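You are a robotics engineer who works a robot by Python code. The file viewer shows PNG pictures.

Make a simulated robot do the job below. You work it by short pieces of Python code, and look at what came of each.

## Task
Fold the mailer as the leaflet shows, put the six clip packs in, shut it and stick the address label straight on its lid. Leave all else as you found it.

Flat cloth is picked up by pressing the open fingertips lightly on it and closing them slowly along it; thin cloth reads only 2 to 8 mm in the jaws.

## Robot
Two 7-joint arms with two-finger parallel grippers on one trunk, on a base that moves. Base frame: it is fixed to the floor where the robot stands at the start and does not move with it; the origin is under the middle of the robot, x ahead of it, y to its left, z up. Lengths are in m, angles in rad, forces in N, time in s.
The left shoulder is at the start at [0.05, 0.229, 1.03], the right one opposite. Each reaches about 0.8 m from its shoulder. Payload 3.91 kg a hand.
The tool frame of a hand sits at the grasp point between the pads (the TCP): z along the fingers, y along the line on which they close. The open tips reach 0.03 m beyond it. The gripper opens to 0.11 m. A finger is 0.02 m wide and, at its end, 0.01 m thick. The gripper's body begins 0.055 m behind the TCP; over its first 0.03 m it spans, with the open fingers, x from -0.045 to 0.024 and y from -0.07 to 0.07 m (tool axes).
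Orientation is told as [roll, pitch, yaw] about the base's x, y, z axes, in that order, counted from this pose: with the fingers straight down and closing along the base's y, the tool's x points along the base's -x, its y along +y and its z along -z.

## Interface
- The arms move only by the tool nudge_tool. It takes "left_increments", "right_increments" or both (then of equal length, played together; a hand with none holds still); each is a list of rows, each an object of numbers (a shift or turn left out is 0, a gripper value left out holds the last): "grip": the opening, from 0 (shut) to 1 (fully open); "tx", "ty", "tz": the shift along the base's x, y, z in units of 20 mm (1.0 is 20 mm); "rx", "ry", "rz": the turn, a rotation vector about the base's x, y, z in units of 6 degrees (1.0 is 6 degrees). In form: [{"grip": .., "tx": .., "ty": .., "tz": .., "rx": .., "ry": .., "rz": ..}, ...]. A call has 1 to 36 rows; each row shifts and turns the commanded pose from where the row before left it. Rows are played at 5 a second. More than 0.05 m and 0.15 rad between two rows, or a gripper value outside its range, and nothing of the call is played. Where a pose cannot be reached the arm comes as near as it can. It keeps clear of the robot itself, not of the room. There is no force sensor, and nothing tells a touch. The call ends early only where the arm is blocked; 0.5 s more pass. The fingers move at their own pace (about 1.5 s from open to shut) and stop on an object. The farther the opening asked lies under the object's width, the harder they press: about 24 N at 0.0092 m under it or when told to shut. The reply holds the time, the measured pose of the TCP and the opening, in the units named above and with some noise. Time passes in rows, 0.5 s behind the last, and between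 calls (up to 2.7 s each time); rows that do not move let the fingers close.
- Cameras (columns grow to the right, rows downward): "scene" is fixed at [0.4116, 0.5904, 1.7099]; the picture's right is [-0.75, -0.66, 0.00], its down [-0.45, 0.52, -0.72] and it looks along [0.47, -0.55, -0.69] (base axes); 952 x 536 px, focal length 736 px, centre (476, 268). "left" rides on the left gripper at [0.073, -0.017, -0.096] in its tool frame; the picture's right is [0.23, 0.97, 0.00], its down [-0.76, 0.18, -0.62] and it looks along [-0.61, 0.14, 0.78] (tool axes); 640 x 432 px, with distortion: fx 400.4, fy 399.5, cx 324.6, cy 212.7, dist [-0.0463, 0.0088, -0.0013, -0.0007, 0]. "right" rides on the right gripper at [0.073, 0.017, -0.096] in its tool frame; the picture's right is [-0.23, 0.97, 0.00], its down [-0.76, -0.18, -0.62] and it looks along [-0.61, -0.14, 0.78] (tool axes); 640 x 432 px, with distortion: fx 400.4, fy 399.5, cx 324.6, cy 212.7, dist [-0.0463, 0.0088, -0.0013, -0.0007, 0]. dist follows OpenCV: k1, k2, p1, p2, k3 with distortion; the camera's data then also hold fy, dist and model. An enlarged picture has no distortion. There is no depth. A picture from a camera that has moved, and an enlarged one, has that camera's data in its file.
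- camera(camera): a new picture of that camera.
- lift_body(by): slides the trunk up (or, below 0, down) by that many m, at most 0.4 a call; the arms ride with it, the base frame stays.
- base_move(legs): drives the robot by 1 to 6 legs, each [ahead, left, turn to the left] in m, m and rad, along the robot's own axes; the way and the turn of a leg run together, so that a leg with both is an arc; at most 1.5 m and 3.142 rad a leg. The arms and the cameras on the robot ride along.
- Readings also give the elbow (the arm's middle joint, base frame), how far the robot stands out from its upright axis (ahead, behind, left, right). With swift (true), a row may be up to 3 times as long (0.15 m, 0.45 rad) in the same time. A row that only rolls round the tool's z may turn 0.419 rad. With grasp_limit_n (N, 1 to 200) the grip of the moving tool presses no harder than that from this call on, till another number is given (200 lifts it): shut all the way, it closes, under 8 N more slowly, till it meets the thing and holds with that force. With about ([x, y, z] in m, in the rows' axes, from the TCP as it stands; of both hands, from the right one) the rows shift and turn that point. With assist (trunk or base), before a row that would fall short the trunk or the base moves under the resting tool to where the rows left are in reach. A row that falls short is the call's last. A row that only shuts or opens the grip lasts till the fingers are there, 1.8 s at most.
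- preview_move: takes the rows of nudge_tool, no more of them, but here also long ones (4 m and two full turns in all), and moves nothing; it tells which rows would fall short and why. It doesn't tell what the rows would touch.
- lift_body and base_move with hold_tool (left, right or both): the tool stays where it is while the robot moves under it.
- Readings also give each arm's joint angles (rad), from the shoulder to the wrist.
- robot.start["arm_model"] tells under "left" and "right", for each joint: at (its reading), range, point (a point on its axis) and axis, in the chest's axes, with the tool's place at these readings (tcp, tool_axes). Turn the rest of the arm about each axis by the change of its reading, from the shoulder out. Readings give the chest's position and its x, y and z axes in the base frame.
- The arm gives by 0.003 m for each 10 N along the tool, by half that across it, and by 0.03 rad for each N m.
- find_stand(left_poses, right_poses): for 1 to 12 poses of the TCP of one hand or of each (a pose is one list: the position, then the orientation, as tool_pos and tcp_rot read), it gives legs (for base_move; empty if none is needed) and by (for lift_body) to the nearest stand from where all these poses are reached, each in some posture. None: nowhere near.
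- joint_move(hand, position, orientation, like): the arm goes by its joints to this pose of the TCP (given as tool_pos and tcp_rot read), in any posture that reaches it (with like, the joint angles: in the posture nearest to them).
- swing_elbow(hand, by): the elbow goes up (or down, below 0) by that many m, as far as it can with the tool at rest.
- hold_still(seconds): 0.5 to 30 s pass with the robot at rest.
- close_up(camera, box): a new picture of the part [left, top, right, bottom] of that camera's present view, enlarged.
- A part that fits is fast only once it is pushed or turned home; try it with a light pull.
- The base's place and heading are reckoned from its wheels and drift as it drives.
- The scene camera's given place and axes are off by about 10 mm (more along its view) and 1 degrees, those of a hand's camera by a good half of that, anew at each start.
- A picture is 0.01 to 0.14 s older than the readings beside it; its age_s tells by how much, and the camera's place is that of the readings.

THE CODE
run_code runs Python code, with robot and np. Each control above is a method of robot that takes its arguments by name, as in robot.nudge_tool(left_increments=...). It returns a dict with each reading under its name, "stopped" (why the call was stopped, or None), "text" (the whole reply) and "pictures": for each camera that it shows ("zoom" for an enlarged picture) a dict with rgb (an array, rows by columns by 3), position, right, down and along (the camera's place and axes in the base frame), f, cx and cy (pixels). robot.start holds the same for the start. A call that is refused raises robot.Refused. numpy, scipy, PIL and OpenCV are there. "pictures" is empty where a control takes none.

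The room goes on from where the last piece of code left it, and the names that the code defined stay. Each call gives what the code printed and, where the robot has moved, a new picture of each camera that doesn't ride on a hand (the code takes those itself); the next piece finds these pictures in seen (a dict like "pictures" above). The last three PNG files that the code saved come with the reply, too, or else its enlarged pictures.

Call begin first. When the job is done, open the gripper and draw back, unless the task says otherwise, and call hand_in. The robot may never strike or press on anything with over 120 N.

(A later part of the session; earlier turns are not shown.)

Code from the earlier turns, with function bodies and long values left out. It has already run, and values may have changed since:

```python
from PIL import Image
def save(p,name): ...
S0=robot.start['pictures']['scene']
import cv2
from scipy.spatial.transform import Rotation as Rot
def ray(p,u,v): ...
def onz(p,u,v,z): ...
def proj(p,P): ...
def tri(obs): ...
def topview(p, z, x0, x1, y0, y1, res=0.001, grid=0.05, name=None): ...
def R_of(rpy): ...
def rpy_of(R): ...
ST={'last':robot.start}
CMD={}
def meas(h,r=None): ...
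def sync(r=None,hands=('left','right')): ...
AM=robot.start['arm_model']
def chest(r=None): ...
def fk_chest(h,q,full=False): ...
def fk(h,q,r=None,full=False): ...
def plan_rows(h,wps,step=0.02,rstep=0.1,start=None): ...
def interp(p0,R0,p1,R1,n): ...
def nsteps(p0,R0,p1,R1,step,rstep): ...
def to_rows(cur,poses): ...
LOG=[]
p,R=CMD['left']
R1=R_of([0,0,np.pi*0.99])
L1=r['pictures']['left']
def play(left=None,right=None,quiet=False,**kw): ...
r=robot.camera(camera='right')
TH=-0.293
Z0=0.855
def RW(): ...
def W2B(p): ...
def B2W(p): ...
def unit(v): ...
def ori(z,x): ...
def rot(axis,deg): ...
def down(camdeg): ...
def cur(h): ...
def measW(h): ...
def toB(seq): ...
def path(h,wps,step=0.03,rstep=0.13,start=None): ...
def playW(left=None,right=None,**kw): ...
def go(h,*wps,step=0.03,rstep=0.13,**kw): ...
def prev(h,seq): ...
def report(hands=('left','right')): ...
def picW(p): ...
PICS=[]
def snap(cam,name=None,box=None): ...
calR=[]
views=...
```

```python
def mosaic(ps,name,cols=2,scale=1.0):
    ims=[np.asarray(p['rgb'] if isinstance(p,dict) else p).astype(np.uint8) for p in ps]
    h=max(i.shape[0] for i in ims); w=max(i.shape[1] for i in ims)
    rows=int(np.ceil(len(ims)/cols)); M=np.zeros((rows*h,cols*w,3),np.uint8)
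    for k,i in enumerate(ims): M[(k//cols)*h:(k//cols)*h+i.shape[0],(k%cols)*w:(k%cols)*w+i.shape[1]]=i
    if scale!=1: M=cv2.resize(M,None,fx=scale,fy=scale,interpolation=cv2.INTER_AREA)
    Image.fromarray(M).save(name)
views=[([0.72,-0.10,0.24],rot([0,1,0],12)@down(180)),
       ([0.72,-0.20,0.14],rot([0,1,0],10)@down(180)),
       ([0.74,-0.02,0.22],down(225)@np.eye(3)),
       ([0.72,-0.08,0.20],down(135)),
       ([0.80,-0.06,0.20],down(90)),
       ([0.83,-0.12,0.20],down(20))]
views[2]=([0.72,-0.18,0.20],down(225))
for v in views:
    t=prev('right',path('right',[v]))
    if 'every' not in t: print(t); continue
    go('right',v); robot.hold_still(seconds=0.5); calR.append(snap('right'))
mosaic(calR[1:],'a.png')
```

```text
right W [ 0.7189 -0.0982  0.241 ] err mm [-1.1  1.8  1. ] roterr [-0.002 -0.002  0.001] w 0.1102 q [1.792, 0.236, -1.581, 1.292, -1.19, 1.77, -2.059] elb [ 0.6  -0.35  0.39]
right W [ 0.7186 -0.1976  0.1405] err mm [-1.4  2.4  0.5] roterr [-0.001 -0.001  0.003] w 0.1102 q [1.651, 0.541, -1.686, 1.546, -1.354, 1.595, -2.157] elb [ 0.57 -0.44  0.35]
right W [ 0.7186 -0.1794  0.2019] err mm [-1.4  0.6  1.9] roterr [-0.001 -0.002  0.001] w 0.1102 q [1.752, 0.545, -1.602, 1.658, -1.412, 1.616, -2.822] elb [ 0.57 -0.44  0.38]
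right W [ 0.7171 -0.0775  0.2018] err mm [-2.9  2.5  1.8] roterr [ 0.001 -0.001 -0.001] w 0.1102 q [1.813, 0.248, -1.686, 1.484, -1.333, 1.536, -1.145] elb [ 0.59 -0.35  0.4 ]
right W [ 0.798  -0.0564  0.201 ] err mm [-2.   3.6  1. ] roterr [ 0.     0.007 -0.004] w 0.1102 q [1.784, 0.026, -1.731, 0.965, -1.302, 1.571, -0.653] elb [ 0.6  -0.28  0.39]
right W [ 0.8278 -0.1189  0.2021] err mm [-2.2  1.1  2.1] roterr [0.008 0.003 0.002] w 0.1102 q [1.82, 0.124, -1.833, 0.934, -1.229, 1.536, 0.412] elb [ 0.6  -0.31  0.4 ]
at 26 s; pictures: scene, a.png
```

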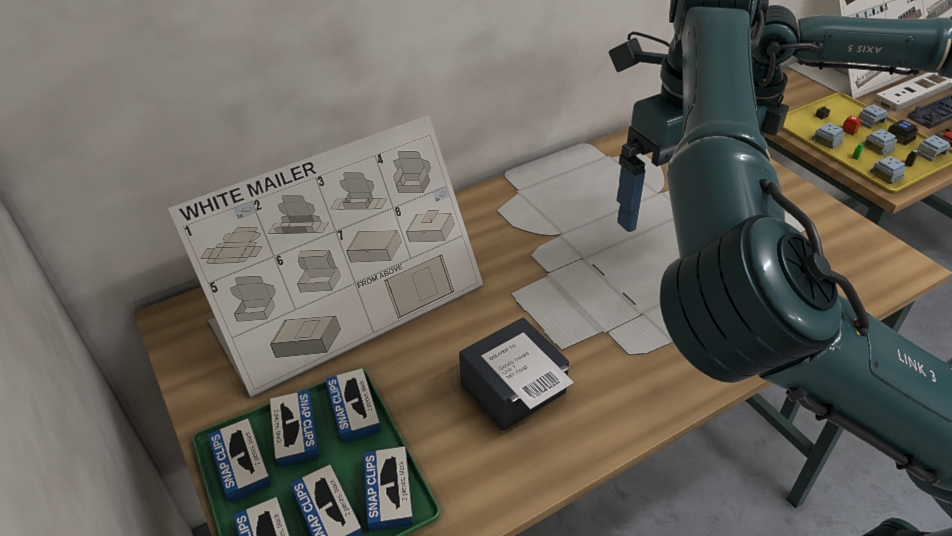

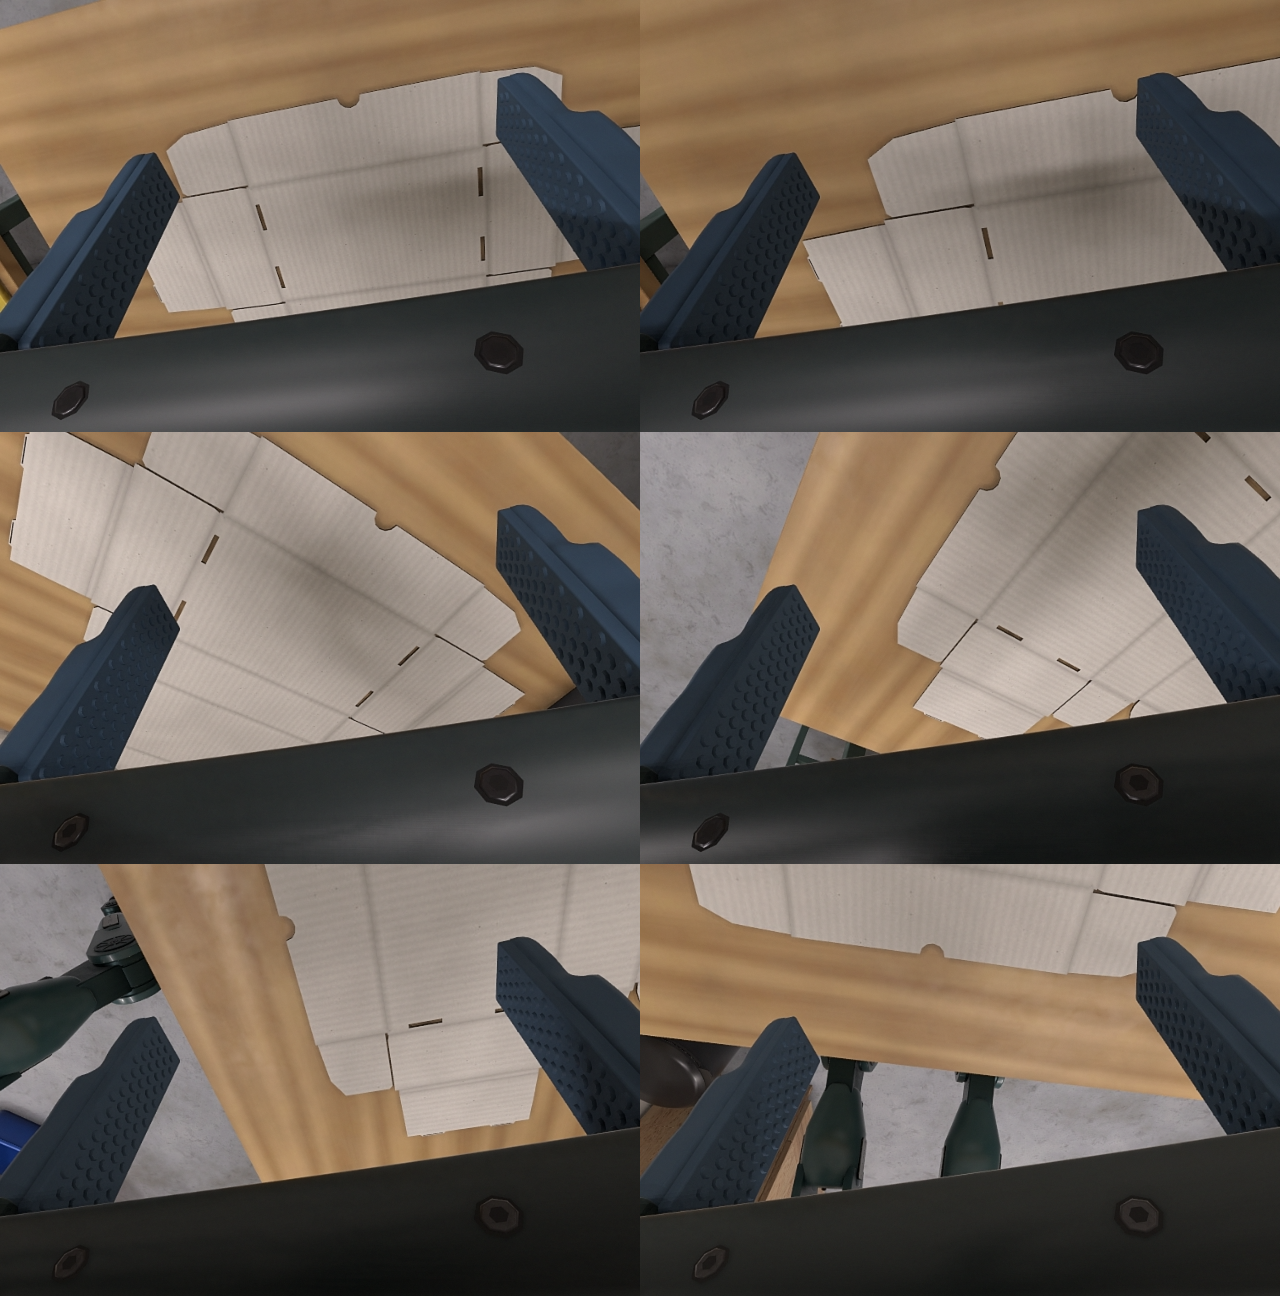

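```python
for v in [([0.80,-0.06,0.30],rot([0,1,0],-35)@down(0)),([0.74,-0.15,0.22],rot([0,1,0],-40)@down(0))]:
    t=prev('right',path('right',[v]))
    if 'every' not in t: print(t); continue
    go('right',v); robot.hold_still(seconds=0.5); calR.append(snap('right'))
go('right',([0.68,-0.30,0.25],down(90)))
calL=[]
views=[([0.80,0.05,0.28],rot([0,1,0],-30)@down(0)),
       ([0.74,0.03,0.20],rot([0,1,0],-35)@down(-20)),
       ([0.80,0.0,0.20],down(-90)),
       ([0.74,-0.03,0.20],down(-135)),
       ([0.72,-0.03,0.22],rot([0,1,0],10)@down(180)),
       ([0.74,0.02,0.14],rot([0,1,0],10)@down(170))]
for v in views:
    t=prev('left',path('left',[v]))
    if 'every' not in t: print(t); continue
    go('left',v); robot.hold_still(seconds=0.5); calL.append(snap('left'))
mosaic(calR[-2:]+calL,'a.png')
```

```text
right W [ 0.7971 -0.0564  0.3019] err mm [-2.9  3.6  1.9] roterr [ 0.    -0.001  0.001] w 0.1102 q [2.136, 0.171, -1.88, 1.491, -1.592, 1.246, 1.323] elb [ 0.56 -0.33  0.48]
right W [ 0.7369 -0.1478  0.2225] err mm [-3.1  2.2  2.5] roterr [ 0.002 -0.002  0.006] w 0.1102 q [2.14, 0.48, -2.046, 2.047, -1.946, 1.152, 1.665] elb [ 0.54 -0.42  0.47]
right W [ 0.6769 -0.2987  0.2537] err mm [-3.1  1.3  3.7] roterr [ 0.002 -0.001  0.002] w 0.1102 q [2.208, 0.871, -2.005, 1.857, -1.171, 1.531, -0.693] elb [ 0.47 -0.52  0.45]
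left W [0.7974 0.0515 0.282 ] err mm [-2.6  1.5  2. ] roterr [-0.001  0.006 -0.003] w 0.1099 q [2.3, 0.452, -2.162, 1.689, -1.422, 1.063, 1.147] elb [0.52 0.28 0.51]
left W [0.7369 0.0301 0.1981] err mm [-3.1  0.1 -1.9] roterr [-0.001 -0.002 -0.001] w 0.1099 q [2.236, 0.435, -2.227, 2.035, -1.836, 0.993, 1.323] elb [0.54 0.28 0.49]
left W [0.7969 0.0008 0.1982] err mm [-3.1  0.8 -1.8] roterr [-0.002  0.    -0.003] w 0.1099 q [1.922, 0.232, -1.965, 1.196, -1.133, 1.424, -0.702] elb [0.59 0.22 0.42]
left W [ 0.7377 -0.0278  0.2003] err mm [-2.3  2.2  0.3] roterr [ 0.001 -0.004 -0.   ] w 0.1099 q [1.944, 0.271, -1.89, 1.456, -1.189, 1.412, -1.251] elb [0.59 0.23 0.43]
left W [ 0.7173 -0.0291  0.2194] err mm [-2.7  0.9 -0.6] roterr [-0.001 -0.001 -0.004] w 0.1099 q [1.868, 0.271, -1.752, 1.375, -1.117, 1.613, -2.065] elb [0.59 0.23 0.41]
left W [0.7382 0.0224 0.1401] err mm [-1.8  2.4  0.1] roterr [-0.001 -0.001  0.002] w 0.1099 q [1.752, 0.375, -1.838, 1.4, -1.22, 1.504, -2.34] elb [0.59 0.26 0.37]
at 46 s; pictures: scene, a.png
```

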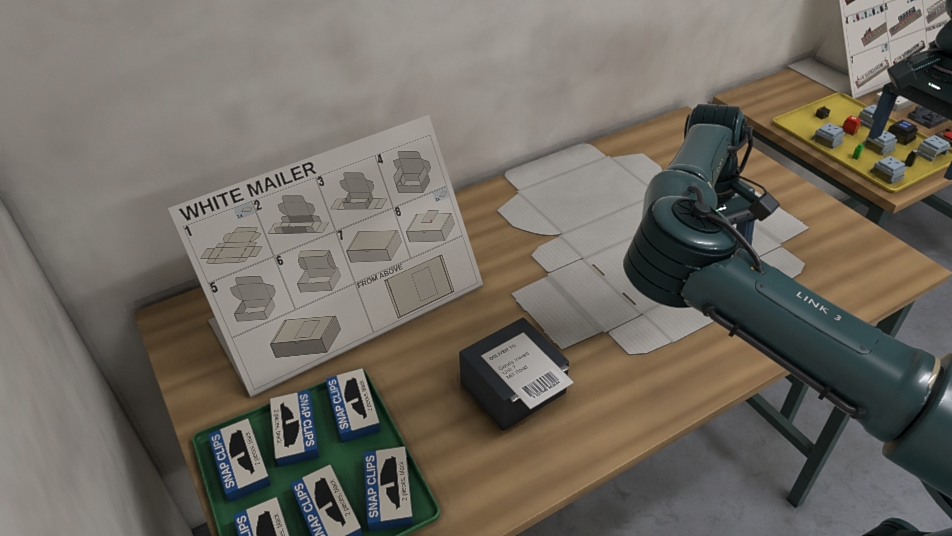

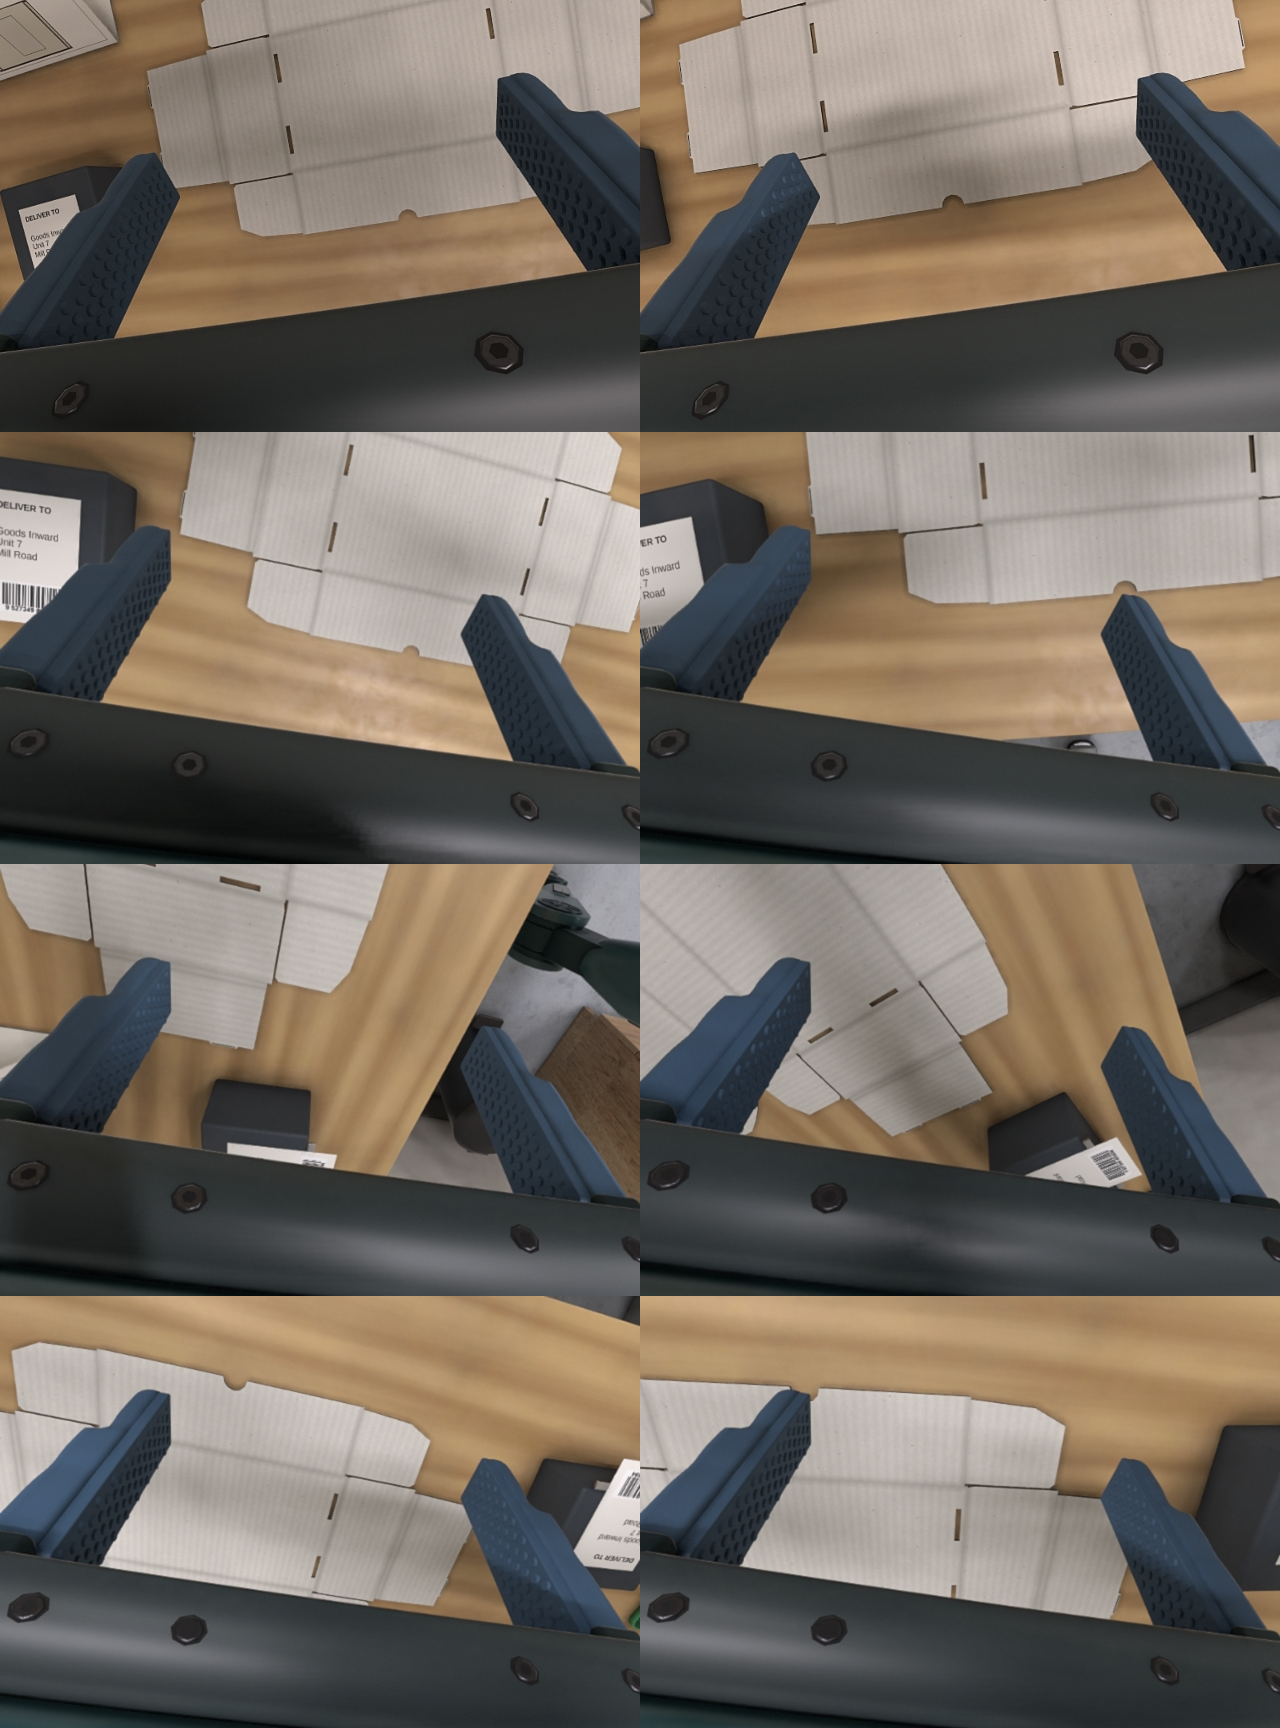

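```python
SW=picW(S0); SW['cam']='scene'
ims=[topview(p,0.002,0.6,1.0,-0.38,0.22,res=0.001,grid=0.05) for p in (calR[-1],calR[-2],calL[0],calR[1],SW,calR[3])]
mosaic(ims,'a.png')
```

```text
at 46 s; pictures: a.png
```

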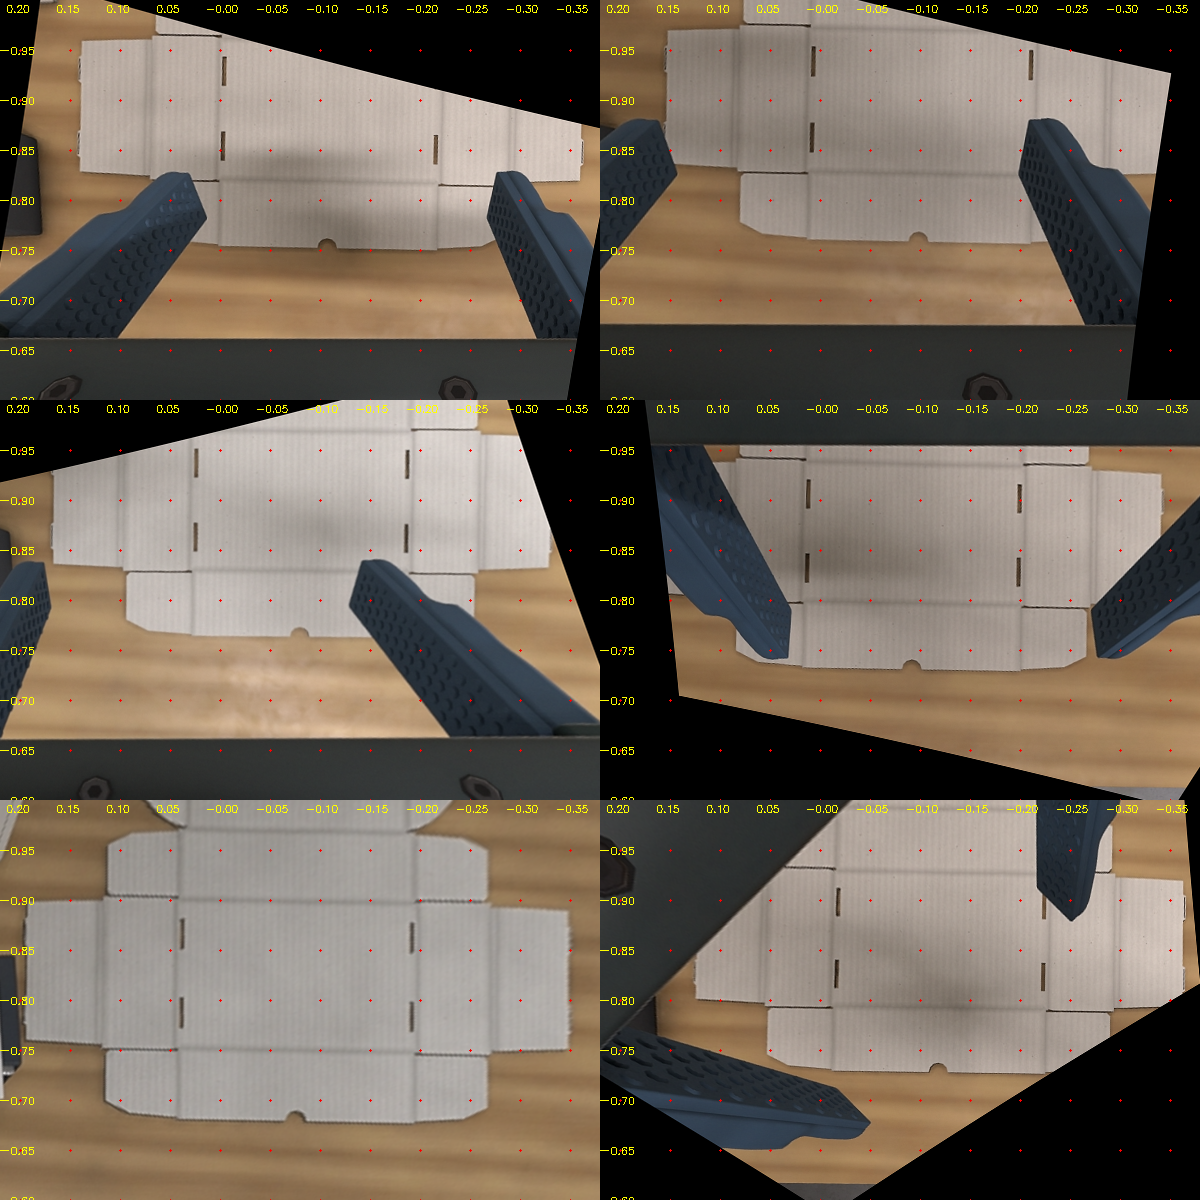

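```python
# features: sLF,sLB,sRF,sRB slot centres (L=+v,F=near), N notch apex, cRF/cLF inner ends of front cuts
obs=[]
def add(p,off,**f):
    for k,(u,v) in f.items(): obs.append((p,k,u-off[0],v-off[1]))
add(calR[0],(0,0),sRF=(357,183),sRB=(366,223),sLB=(515.5,199),N=(432,105.5))
add(calR[1],(0,0),sRF=(261,217),sRB=(280.5,277),sLF=(480.5,181.5),sLB=(483,248.5),N=(349,107.5))
add(calR[2],(640,0),sRF=(987.5,243.5),N=(1125,101))
add(calR[3],(0,432),sRF=(210,549),sLF=(408.5,656),sLB=(364.5,698.5),N=(381,529))
add(calR[4],(640,432),sRF=(1009.5,633),sRB=(1068.5,664.5),sLB=(1257.5,488.5),N=(998,483))
add(calR[5],(0,864),sRF=(425.5,1023),N=(294.5,928))
add(calR[7],(0,0),sLF=(290,139.5),sLB=(277.5,68),sRB=(490.5,23.5),N=(407,209.5))
add(calR[8],(640,0),sLF=(824,116),sLB=(813.5,38),sRF=(1058,68.5),N=(952,195.5))
add(calL[0],(0,432),sLF=(332.5,537),sLB=(348.5,460),sRF=(525,582),sRB=(544,512),N=(412,646))
add(calL[1],(640,432),sLF=(983,481),sRF=(1252.5,453.5),N=(1125,581))
add(calL[2],(0,864),sLF=(240,884.5))
add(calL[3],(640,864),sLF=(883.5,997),sLB=(820.5,1035))
add(calL[4],(0,1296),sLF=(332.5,1506.5),sLB=(316.5,1566.5),N=(234,1390))
add(calL[5],(640,1296),sLF=(958,1525))
add(SW,(0,0),sLF=(629,298),sLB=(599,270),sRB=(700,222),sRF=(732,247),N=(728.5,308.5))
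from scipy.optimize import least_squares
def corr(p,c):
    q=dict(p); M=np.stack([p['right'],p['down'],p['along']],1)
    U,_,Vt=np.linalg.svd(M); M=U@Vt
    q['position']=p['position']+M@c[:3]; M=M@Rot.from_rotvec(c[3:6]).as_matrix()
    q['right'],q['down'],q['along']=M[:,0],M[:,1],M[:,2]; return q
def BA(obs,init,z0=-0.045,sig=0.7):
    names=sorted(set(o[1] for o in obs)); vs=[]
    for o in obs:
        if not any(o[0] is v for v in vs): vs.append(o[0])
    vi=[[i for i,v in enumerate(vs) if v is o[0]][0] for o in obs]
    ci={'left':0,'right':1,'scene':2}
    def unpack(x): return x[:18].reshape(3,6),x[18],x[19:19+2*len(names)].reshape(-1,2),x[19+2*len(names):].reshape(-1,6)
    uv=np.array([o[2:] for o in obs],float); ni=np.array([names.index(o[1]) for o in obs]); vi=np.array(vi)
    def res(x):
        C,z,P,D=unpack(x); out=np.zeros((len(obs),2))
        P3=np.c_[P,np.full(len(P),z)]
        for i,v in enumerate(vs):
            q=corr(v,C[ci[v['cam']]]+(D[i] if v['cam']!='scene' else 0)); m=vi==i
            out[m]=(proj(q,P3[ni[m]])-uv[m])/sig*(400/v['f'] if v['cam']!='scene' else 736/v['f'])
        pr=C/np.array([[.004]*3+[.008]*3]*2+[[.012]*3+[.015]*3])
        return np.r_[out.ravel(),pr.ravel(),(D/np.array([.0008]*3+[.002]*3)).ravel()]
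    x0=np.r_[np.zeros(18),z0,np.array([init[n][:2] for n in names]).ravel(),np.zeros(6*len(vs))]
    s=least_squares(res,x0,loss='soft_l1',x_scale=0.003); C,z,P,D=unpack(s.x)
    cov=np.linalg.inv(s.jac.T@s.jac)
    e=res(s.x)[:2*len(obs)].reshape(-1,2)*sig
    print('z',z,'+-',np.sqrt(cov[18,18]),'rms',np.sqrt((e**2).mean()),'max',np.abs(e).max()); print(C)
    return C,z,{n:np.r_[P[i],z] for i,n in enumerate(names)},D,e,vs
init={}
for o in obs: init.setdefault(o[1],onz(o[0],o[2],o[3],-0.045))
C,zm,FP,D,e,vs=BA(obs,init); print(FP); print(np.round(D[:,:3]*1000,1))
```

```text
z -0.051099263473436476 +- 0.0021028427176156593 rms 0.4940862238157341 max 2.7058973218156415
[[ 0.0001 -0.0004 -0.0016 -0.0115 -0.0074  0.0023]
 [ 0.0002  0.0018  0.0118 -0.0089 -0.0036 -0.0049]
 [-0.0112 -0.0111  0.0257  0.0061 -0.0215  0.0155]]
{'N': array([ 0.7599, -0.0973, -0.0511]), 'sLB': array([ 0.9469,  0.02  , -0.0511]), 'sLF': array([ 0.8634,  0.0209, -0.0511]), 'sRB': array([ 0.9437, -0.2187, -0.0511]), 'sRF': array([ 0.8602, -0.2174, -0.0511])}
[[ 0.2  0.2  0. ]
 [-0.   0.1  0.2]
 [-0.2 -0.2 -0.2]
 [-0.1 -0.4  0.2]
 [-0.   0.8  0.3]
 [-0.  -0.1 -0.2]
 [-0.1 -0.3 -0. ]
 [ 0.3  0.1 -0.2]
 [-0.2  0.4  0.3]
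 [-0.4 -0.1  0. ]
 [ 0.  -0.3 -0.1]
 [ 0.   0.2  0.1]
 [ 0.5 -0.4 -0.3]
 [ 0.   0.1 -0. ]
 [ 0.   0.   0. ]]
at 46 s; pictures: none, as the robot has not moved
```

```python
CC={'left':C[0],'right':C[1],'scene':C[2]}
topview(corr(SW,C[2]),zm,0.5,1.35,-0.6,0.8,res=0.0011,grid=0.1,name='a.png');
p,R=cur('right')
go('right',([0.68,-0.30,0.12],down(135),0.0))
go('left',([0.66,0.10,0.15],down(-90),0.0))
```

```text
right W [ 0.6785 -0.2995  0.1203] err mm [-1.5  0.5  0.3] roterr [-0.001  0.006 -0.003] w 0.0002 q [1.948, 0.881, -2.087, 1.923, -1.415, 1.292, -1.403] elb [ 0.49 -0.52  0.39]
left W [0.6579 0.1011 0.1496] err mm [-2.1  1.1 -0.4] roterr [-0.002 -0.003  0.003] w 0.0001 q [2.011, 0.731, -2.054, 1.998, -1.34, 1.279, -0.407] elb [0.53 0.36 0.42]
at 51 s; pictures: scene, a.png
```

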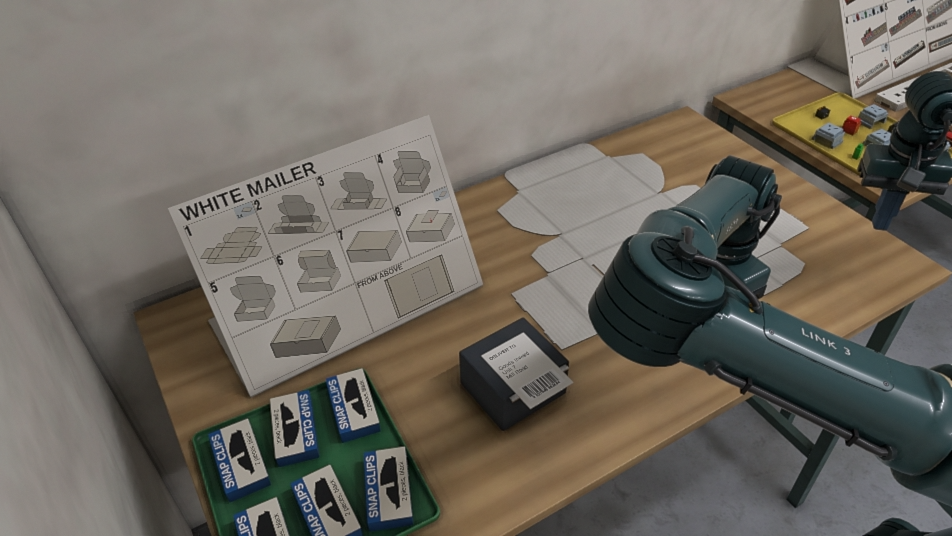

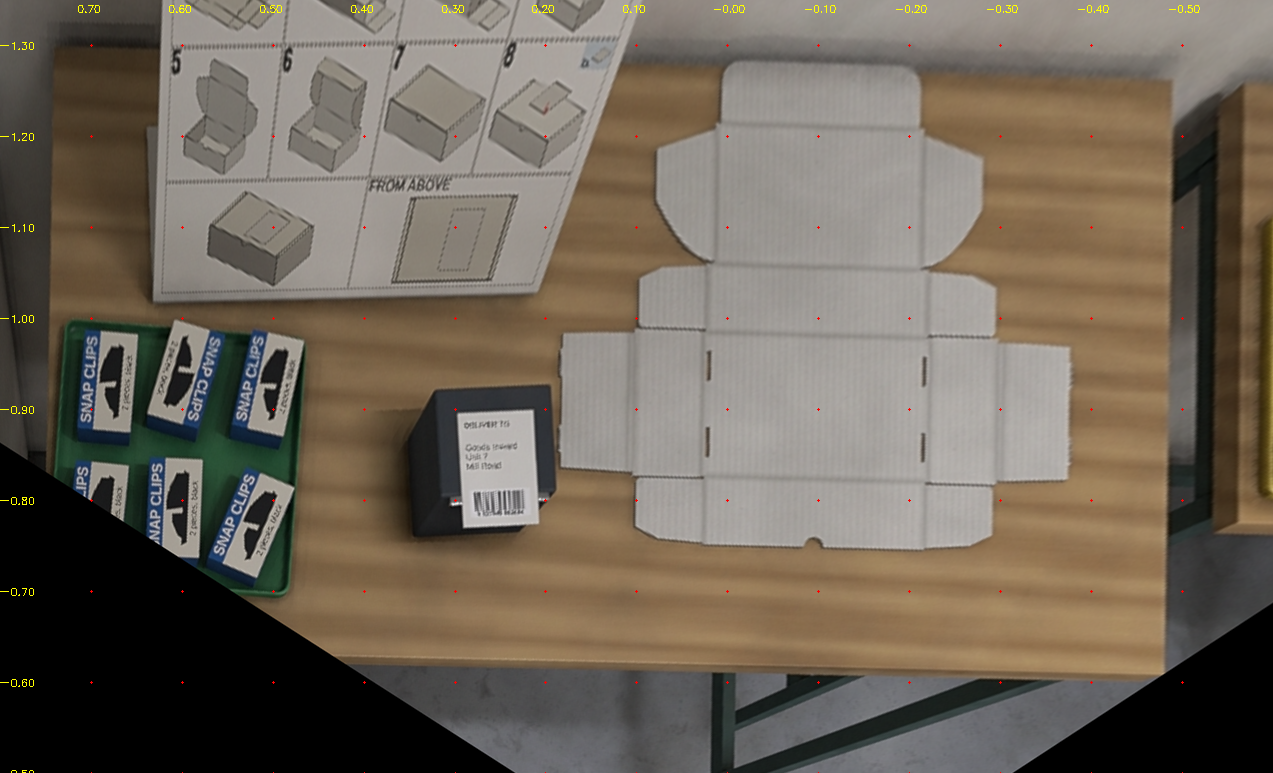

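```python
go('right',([0.68,-0.30,-0.012],))
for z in np.arange(-0.014,-0.0301,-0.002):
    go('right',([0.68,-0.30,z],),quiet=True)
    p,R=measW('right'); r=ST['last']; pf,_=fk('right',r['right_joint angles'])
    print(round(z,4),p,B2W(pf),B2W(r['chest position']))
    if p[2]-z>0.004: break
go('right',([0.68,-0.30,0.0],))
```

```text
right W [ 0.6757 -0.2988 -0.0111] err mm [-4.3  1.2  0.9] roterr [-0.001  0.004  0.003] w 0.0002 q [1.663, 0.794, -2.183, 1.812, -1.641, 1.028, -1.353] elb [ 0.52 -0.5   0.34]
-0.014 [ 0.6771 -0.2995 -0.0142] [ 0.6768 -0.2983 -0.0144] [ 0.2489 -0.0617  0.3254]
-0.016 [ 0.6769 -0.298  -0.0161] [ 0.677  -0.2976 -0.0155] [ 0.2488 -0.0618  0.3254]
-0.018 [ 0.6748 -0.2983 -0.0157] [ 0.6765 -0.2977 -0.0171] [ 0.2489 -0.0617  0.3254]
-0.02 [ 0.6767 -0.2987 -0.019 ] [ 0.6762 -0.2986 -0.0196] [ 0.2489 -0.0617  0.3254]
-0.022 [ 0.6761 -0.2988 -0.0209] [ 0.6775 -0.2973 -0.0218] [ 0.2488 -0.0618  0.3254]
-0.024 [ 0.6774 -0.2982 -0.0211] [ 0.6773 -0.2977 -0.0231] [ 0.2489 -0.0617  0.3254]
-0.026 [ 0.6769 -0.2982 -0.0248] [ 0.6775 -0.2975 -0.0251] [ 0.2489 -0.0617  0.3254]
-0.028 [ 0.6769 -0.2982 -0.0253] [ 0.6774 -0.2974 -0.0257] [ 0.2487 -0.0617  0.3254]
-0.03 [ 0.6769 -0.2982 -0.0253] [ 0.6771 -0.2976 -0.0261] [ 0.2483 -0.0616  0.3255]
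right W [ 0.6771 -0.2983  0.0009] err mm [-2.9  1.7  0.9] roterr [-0.001  0.004  0.003] w 0.0002 q [1.681, 0.806, -2.166, 1.826, -1.627, 1.058, -1.358] elb [ 0.52 -0.5   0.34]
at 58 s; pictures: scene
```

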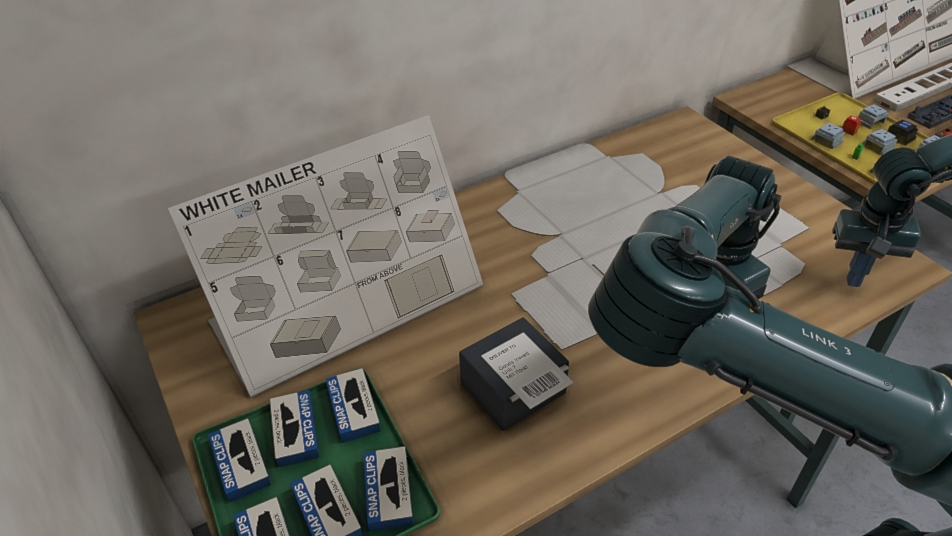

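```python
playW(left=path('left',[([0.58,0.22,0.17],down(-60))]),right=path('right',[([0.68,-0.30,0.06],),([0.58,-0.32,0.17],down(60))]))
r=robot.base_move(legs=[[0.16,-0.03,-0.01]]); print(r['text'])
def resync(hands=('left','right'),n=4):
    acc={h:[] for h in hands}
    for i in range(n):
        r=robot.hold_still(seconds=0.5); ST['last']=r
        for h in hands:
            acc[h].append(meas(h))
    for h in hands:
        CMD[h]=(np.mean([a[0] for a in acc[h]],0),Rot.from_matrix([a[1] for a in acc[h]]).mean().as_matrix())
robot.hold_still(seconds=2); resync(); report(); print(B2W(ST['last']['chest position']))
```

```text
left W [0.5791 0.2186 0.1675] err mm [-0.9 -1.4 -2.5] roterr [ 0.004  0.001 -0.001] w 0.0001 q [2.201, 1.271, -2.142, 2.302, -1.417, 1.485, -0.068] elb [0.4  0.46 0.38]
right W [ 0.5781 -0.3198  0.1718] err mm [-1.9  0.2  1.8] roterr [-0.001  0.004  0.002] w 0.0002 q [2.152, 1.159, -2.079, 2.306, -1.382, 1.45, 0.021] elb [ 0.42 -0.57  0.39]
time_s: 62.7
left_tool_pos: [0.7643, -0.039, 1.0236]
left_tcp_rot: [-0.001, -0.003, 1.788]
left_width: 0.0001
left_joint angles: [2.201, 1.269, -2.14, 2.304, -1.415, 1.485, -0.066]
left_elbow: [0.6593, 0.2415, 1.2345]
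right_tool_pos: [0.6014, -0.552, 1.0279]
right_tcp_rot: [0.0, -0.003, -2.396]
right_width: 0.0002
right_joint angles: [2.152, 1.161, -2.079, 2.306, -1.382, 1.45, 0.021]
right_elbow: [0.3738, -0.7449, 1.2512]
trunk travel left (down, up): [-0.401, 0.102]
robot x, y, heading: [0.3623, -0.2062, -0.312]
stands out: [0.407, 0.295, 0.587, 0.573]
chest position: [0.3642, -0.209, 1.1814]
chest axes: [[0.952, -0.3061, -0.0003], [0.3061, 0.952, 0.0001], [0.0003, -0.0002, 1.0]]
left W [0.7433 0.1834 0.1687] err mm [0. 0. 0.] roterr [-0. -0. -0.] w 0.0001 q [2.201, 1.269, -2.14, 2.304, -1.415, 1.485, -0.066] elb [0.56 0.42 0.38]
right W [ 0.7355 -0.3549  0.1731] err mm [0. 0. 0.] roterr [-0.  0.  0.] w 0.0002 q [2.152, 1.161, -2.079, 2.306, -1.382, 1.45, 0.021] elb [ 0.57 -0.6   0.39]
[ 0.4092 -0.0948  0.3264]
at 67 s; pictures: scene
```

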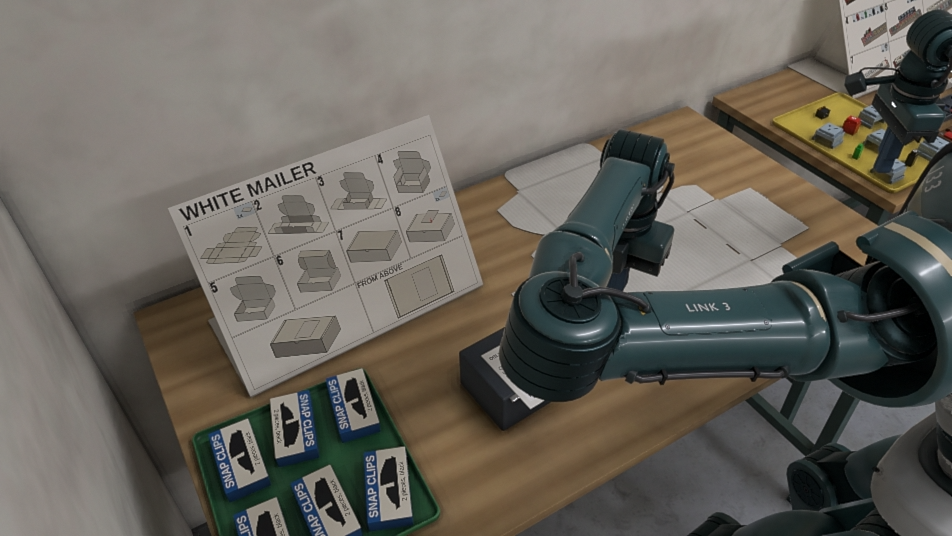

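```python
def picB(p):
    q=dict(p); q['position']=W2B(p['position'])
    for k in ('right','down','along'): q[k]=RW()@np.array(p[k])
    return q
oldB={id(p):picB(p) for p in calR+calL+[SW]}
FPB={k:W2B(v) for k,v in FP.items()}
TH=-0.315; Z0=0.7995
for p in calR+calL+[SW]: p.update(picW(oldB[id(p)]))
for p in calR+calL: p['old']=True
FP={k:B2W(v) for k,v in FPB.items()}; print(FP); report()
newR=[];newL=[]
go('left',([0.70,0.30,0.25],down(-30)))
for v in [([0.92,-0.10,0.30],rot([0,1,0],-35)@down(0)),([1.02,-0.08,0.28],rot([0,1,0],-45)@down(0)),([0.88,-0.2,0.16],rot([0,1,0],-30)@down(0)),([0.90,-0.12,0.18],down(90)),([0.86,-0.14,0.20],rot([0,1,0],10)@down(170)),([0.9,-0.22,0.07],down(140))]:
    t=prev('right',path('right',[v]))
    if 'every' not in t: print(t); continue
    go('right',v+(1.0,)); robot.hold_still(seconds=1.0); newR.append(snap('right'))
go('right',([0.75,-0.36,0.22],down(60)))
for v in [([0.92,-0.02,0.30],rot([0,1,0],-35)@down(0)),([0.88,0.0,0.16],rot([0,1,0],-30)@down(0)),([0.90,-0.05,0.18],down(-90)),([0.9,0.02,0.07],down(-140)),([0.86,-0.04,0.20],rot([0,1,0],10)@down(-170))]:
    t=prev('left',path('left',[v]))
    if 'every' not in t: print(t); continue
    go('left',v+(1.0,)); robot.hold_still(seconds=1.0); newL.append(snap('left'))
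mosaic(newR+newL,'a.png',cols=3,scale=0.8)
```

```text
{'N': array([ 0.7618, -0.0806,  0.0044]), 'sLB': array([0.9462, 0.0408, 0.0044]), 'sLF': array([0.8627, 0.0399, 0.0044]), 'sRB': array([ 0.9482, -0.1979,  0.0044]), 'sRF': array([ 0.8648, -0.1985,  0.0044])}
left W [0.7391 0.1997 0.2242] err mm [0. 0. 0.] roterr [-0. -0. -0.] w 0.0001 q [2.201, 1.269, -2.14, 2.304, -1.415, 1.485, -0.066] elb [0.55 0.43 0.43]
right W [ 0.7432 -0.3386  0.2286] err mm [0. 0. 0.] roterr [-0. -0.  0.] w 0.0002 q [2.152, 1.161, -2.079, 2.306, -1.382, 1.45, 0.021] elb [ 0.59 -0.59  0.45]
left W [0.6991 0.3005 0.2517] err mm [-0.9  0.5  1.7] roterr [ 0.003 -0.001 -0.001] w 0.0001 q [2.295, 1.684, -2.023, 2.279, -1.454, 1.826, 0.101] elb [0.45 0.46 0.37]
right W [ 0.9187 -0.0988  0.2992] err mm [-1.3  1.2 -0.8] roterr [-0.003 -0.    -0.002] w 0.1101 q [2.093, 0.271, -1.923, 1.772, -1.738, 1.229, 1.55] elb [ 0.73 -0.38  0.52]
right W [ 1.0199 -0.0805  0.2792] err mm [-0.1 -0.5 -0.8] roterr [ 0.002  0.003 -0.001] w 0.1101 q [1.958, 0.138, -2.004, 1.438, -1.944, 1.07, 1.489] elb [ 0.75 -0.34  0.49]
right W [ 0.8787 -0.2006  0.158 ] err mm [-1.3 -0.6 -2. ] roterr [ 0.005 -0.003  0.   ] w 0.1101 q [1.927, 0.532, -2.19, 2.066, -2.094, 1.047, 1.73] elb [ 0.72 -0.46  0.47]
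right W [ 0.8992 -0.1191  0.1771] err mm [-0.8  0.9 -2.9] roterr [ 0.007  0.001 -0.002] w 0.1101 q [1.85, 0.246, -2.002, 1.478, -1.251, 1.246, -0.447] elb [ 0.76 -0.37  0.46]
right W [ 0.8601 -0.1378  0.1966] err mm [ 0.1  2.2 -3.4] roterr [-0.004  0.002  0.001] w 0.1101 q [1.77, 0.344, -1.84, 1.539, -1.213, 1.456, -1.838] elb [ 0.76 -0.4   0.44]
right W [ 0.8992 -0.2181  0.0681] err mm [-0.8  1.9 -1.9] roterr [0.004 0.005 0.004] w 0.1101 q [1.611, 0.489, -2.032, 1.543, -1.513, 1.127, -1.41] elb [ 0.74 -0.44  0.39]
right W [ 0.7511 -0.3583  0.2181] err mm [ 1.1  1.7 -1.9] roterr [ 0.005 -0.002 -0.001] w 0.1101 q [2.108, 1.229, -2.065, 2.274, -1.426, 1.468, -0.045] elb [ 0.57 -0.6   0.44]
left W [ 0.9184 -0.0221  0.2995] err mm [-1.6 -2.1 -0.5] roterr [ 0.002  0.003 -0.001] w 0.11 q [2.119, 0.417, -1.965, 1.874, -1.759, 1.189, 1.497] elb [0.71 0.25 0.53]
left W [0.8765 0.0004 0.1607] err mm [-3.5  0.4  0.7] roterr [-0.003 -0.002  0.001] w 0.11 q [1.908, 0.438, -2.138, 2.025, -2.056, 1.091, 1.758] elb [0.73 0.26 0.46]
left W [ 0.9002 -0.0506  0.18  ] err mm [ 0.2 -0.6  0. ] roterr [ 0.001 -0.001  0.002] w 0.11 q [1.831, 0.243, -1.979, 1.466, -1.271, 1.267, -0.445] elb [0.76 0.2  0.46]
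left W [0.9003 0.0198 0.0684] err mm [ 0.3 -0.2 -1.6] roterr [-0.001  0.003  0.005] w 0.11 q [1.618, 0.396, -2.047, 1.497, -1.484, 1.117, -1.372] elb [0.75 0.24 0.39]
left W [ 0.8614 -0.0372  0.1993] err mm [ 1.4  2.8 -0.7] roterr [-0.003  0.003  0.002] w 0.11 q [1.773, 0.316, -1.848, 1.515, -1.201, 1.447, -1.845] elb [0.76 0.22 0.44]
at 107 s; pictures: scene, a.png
```

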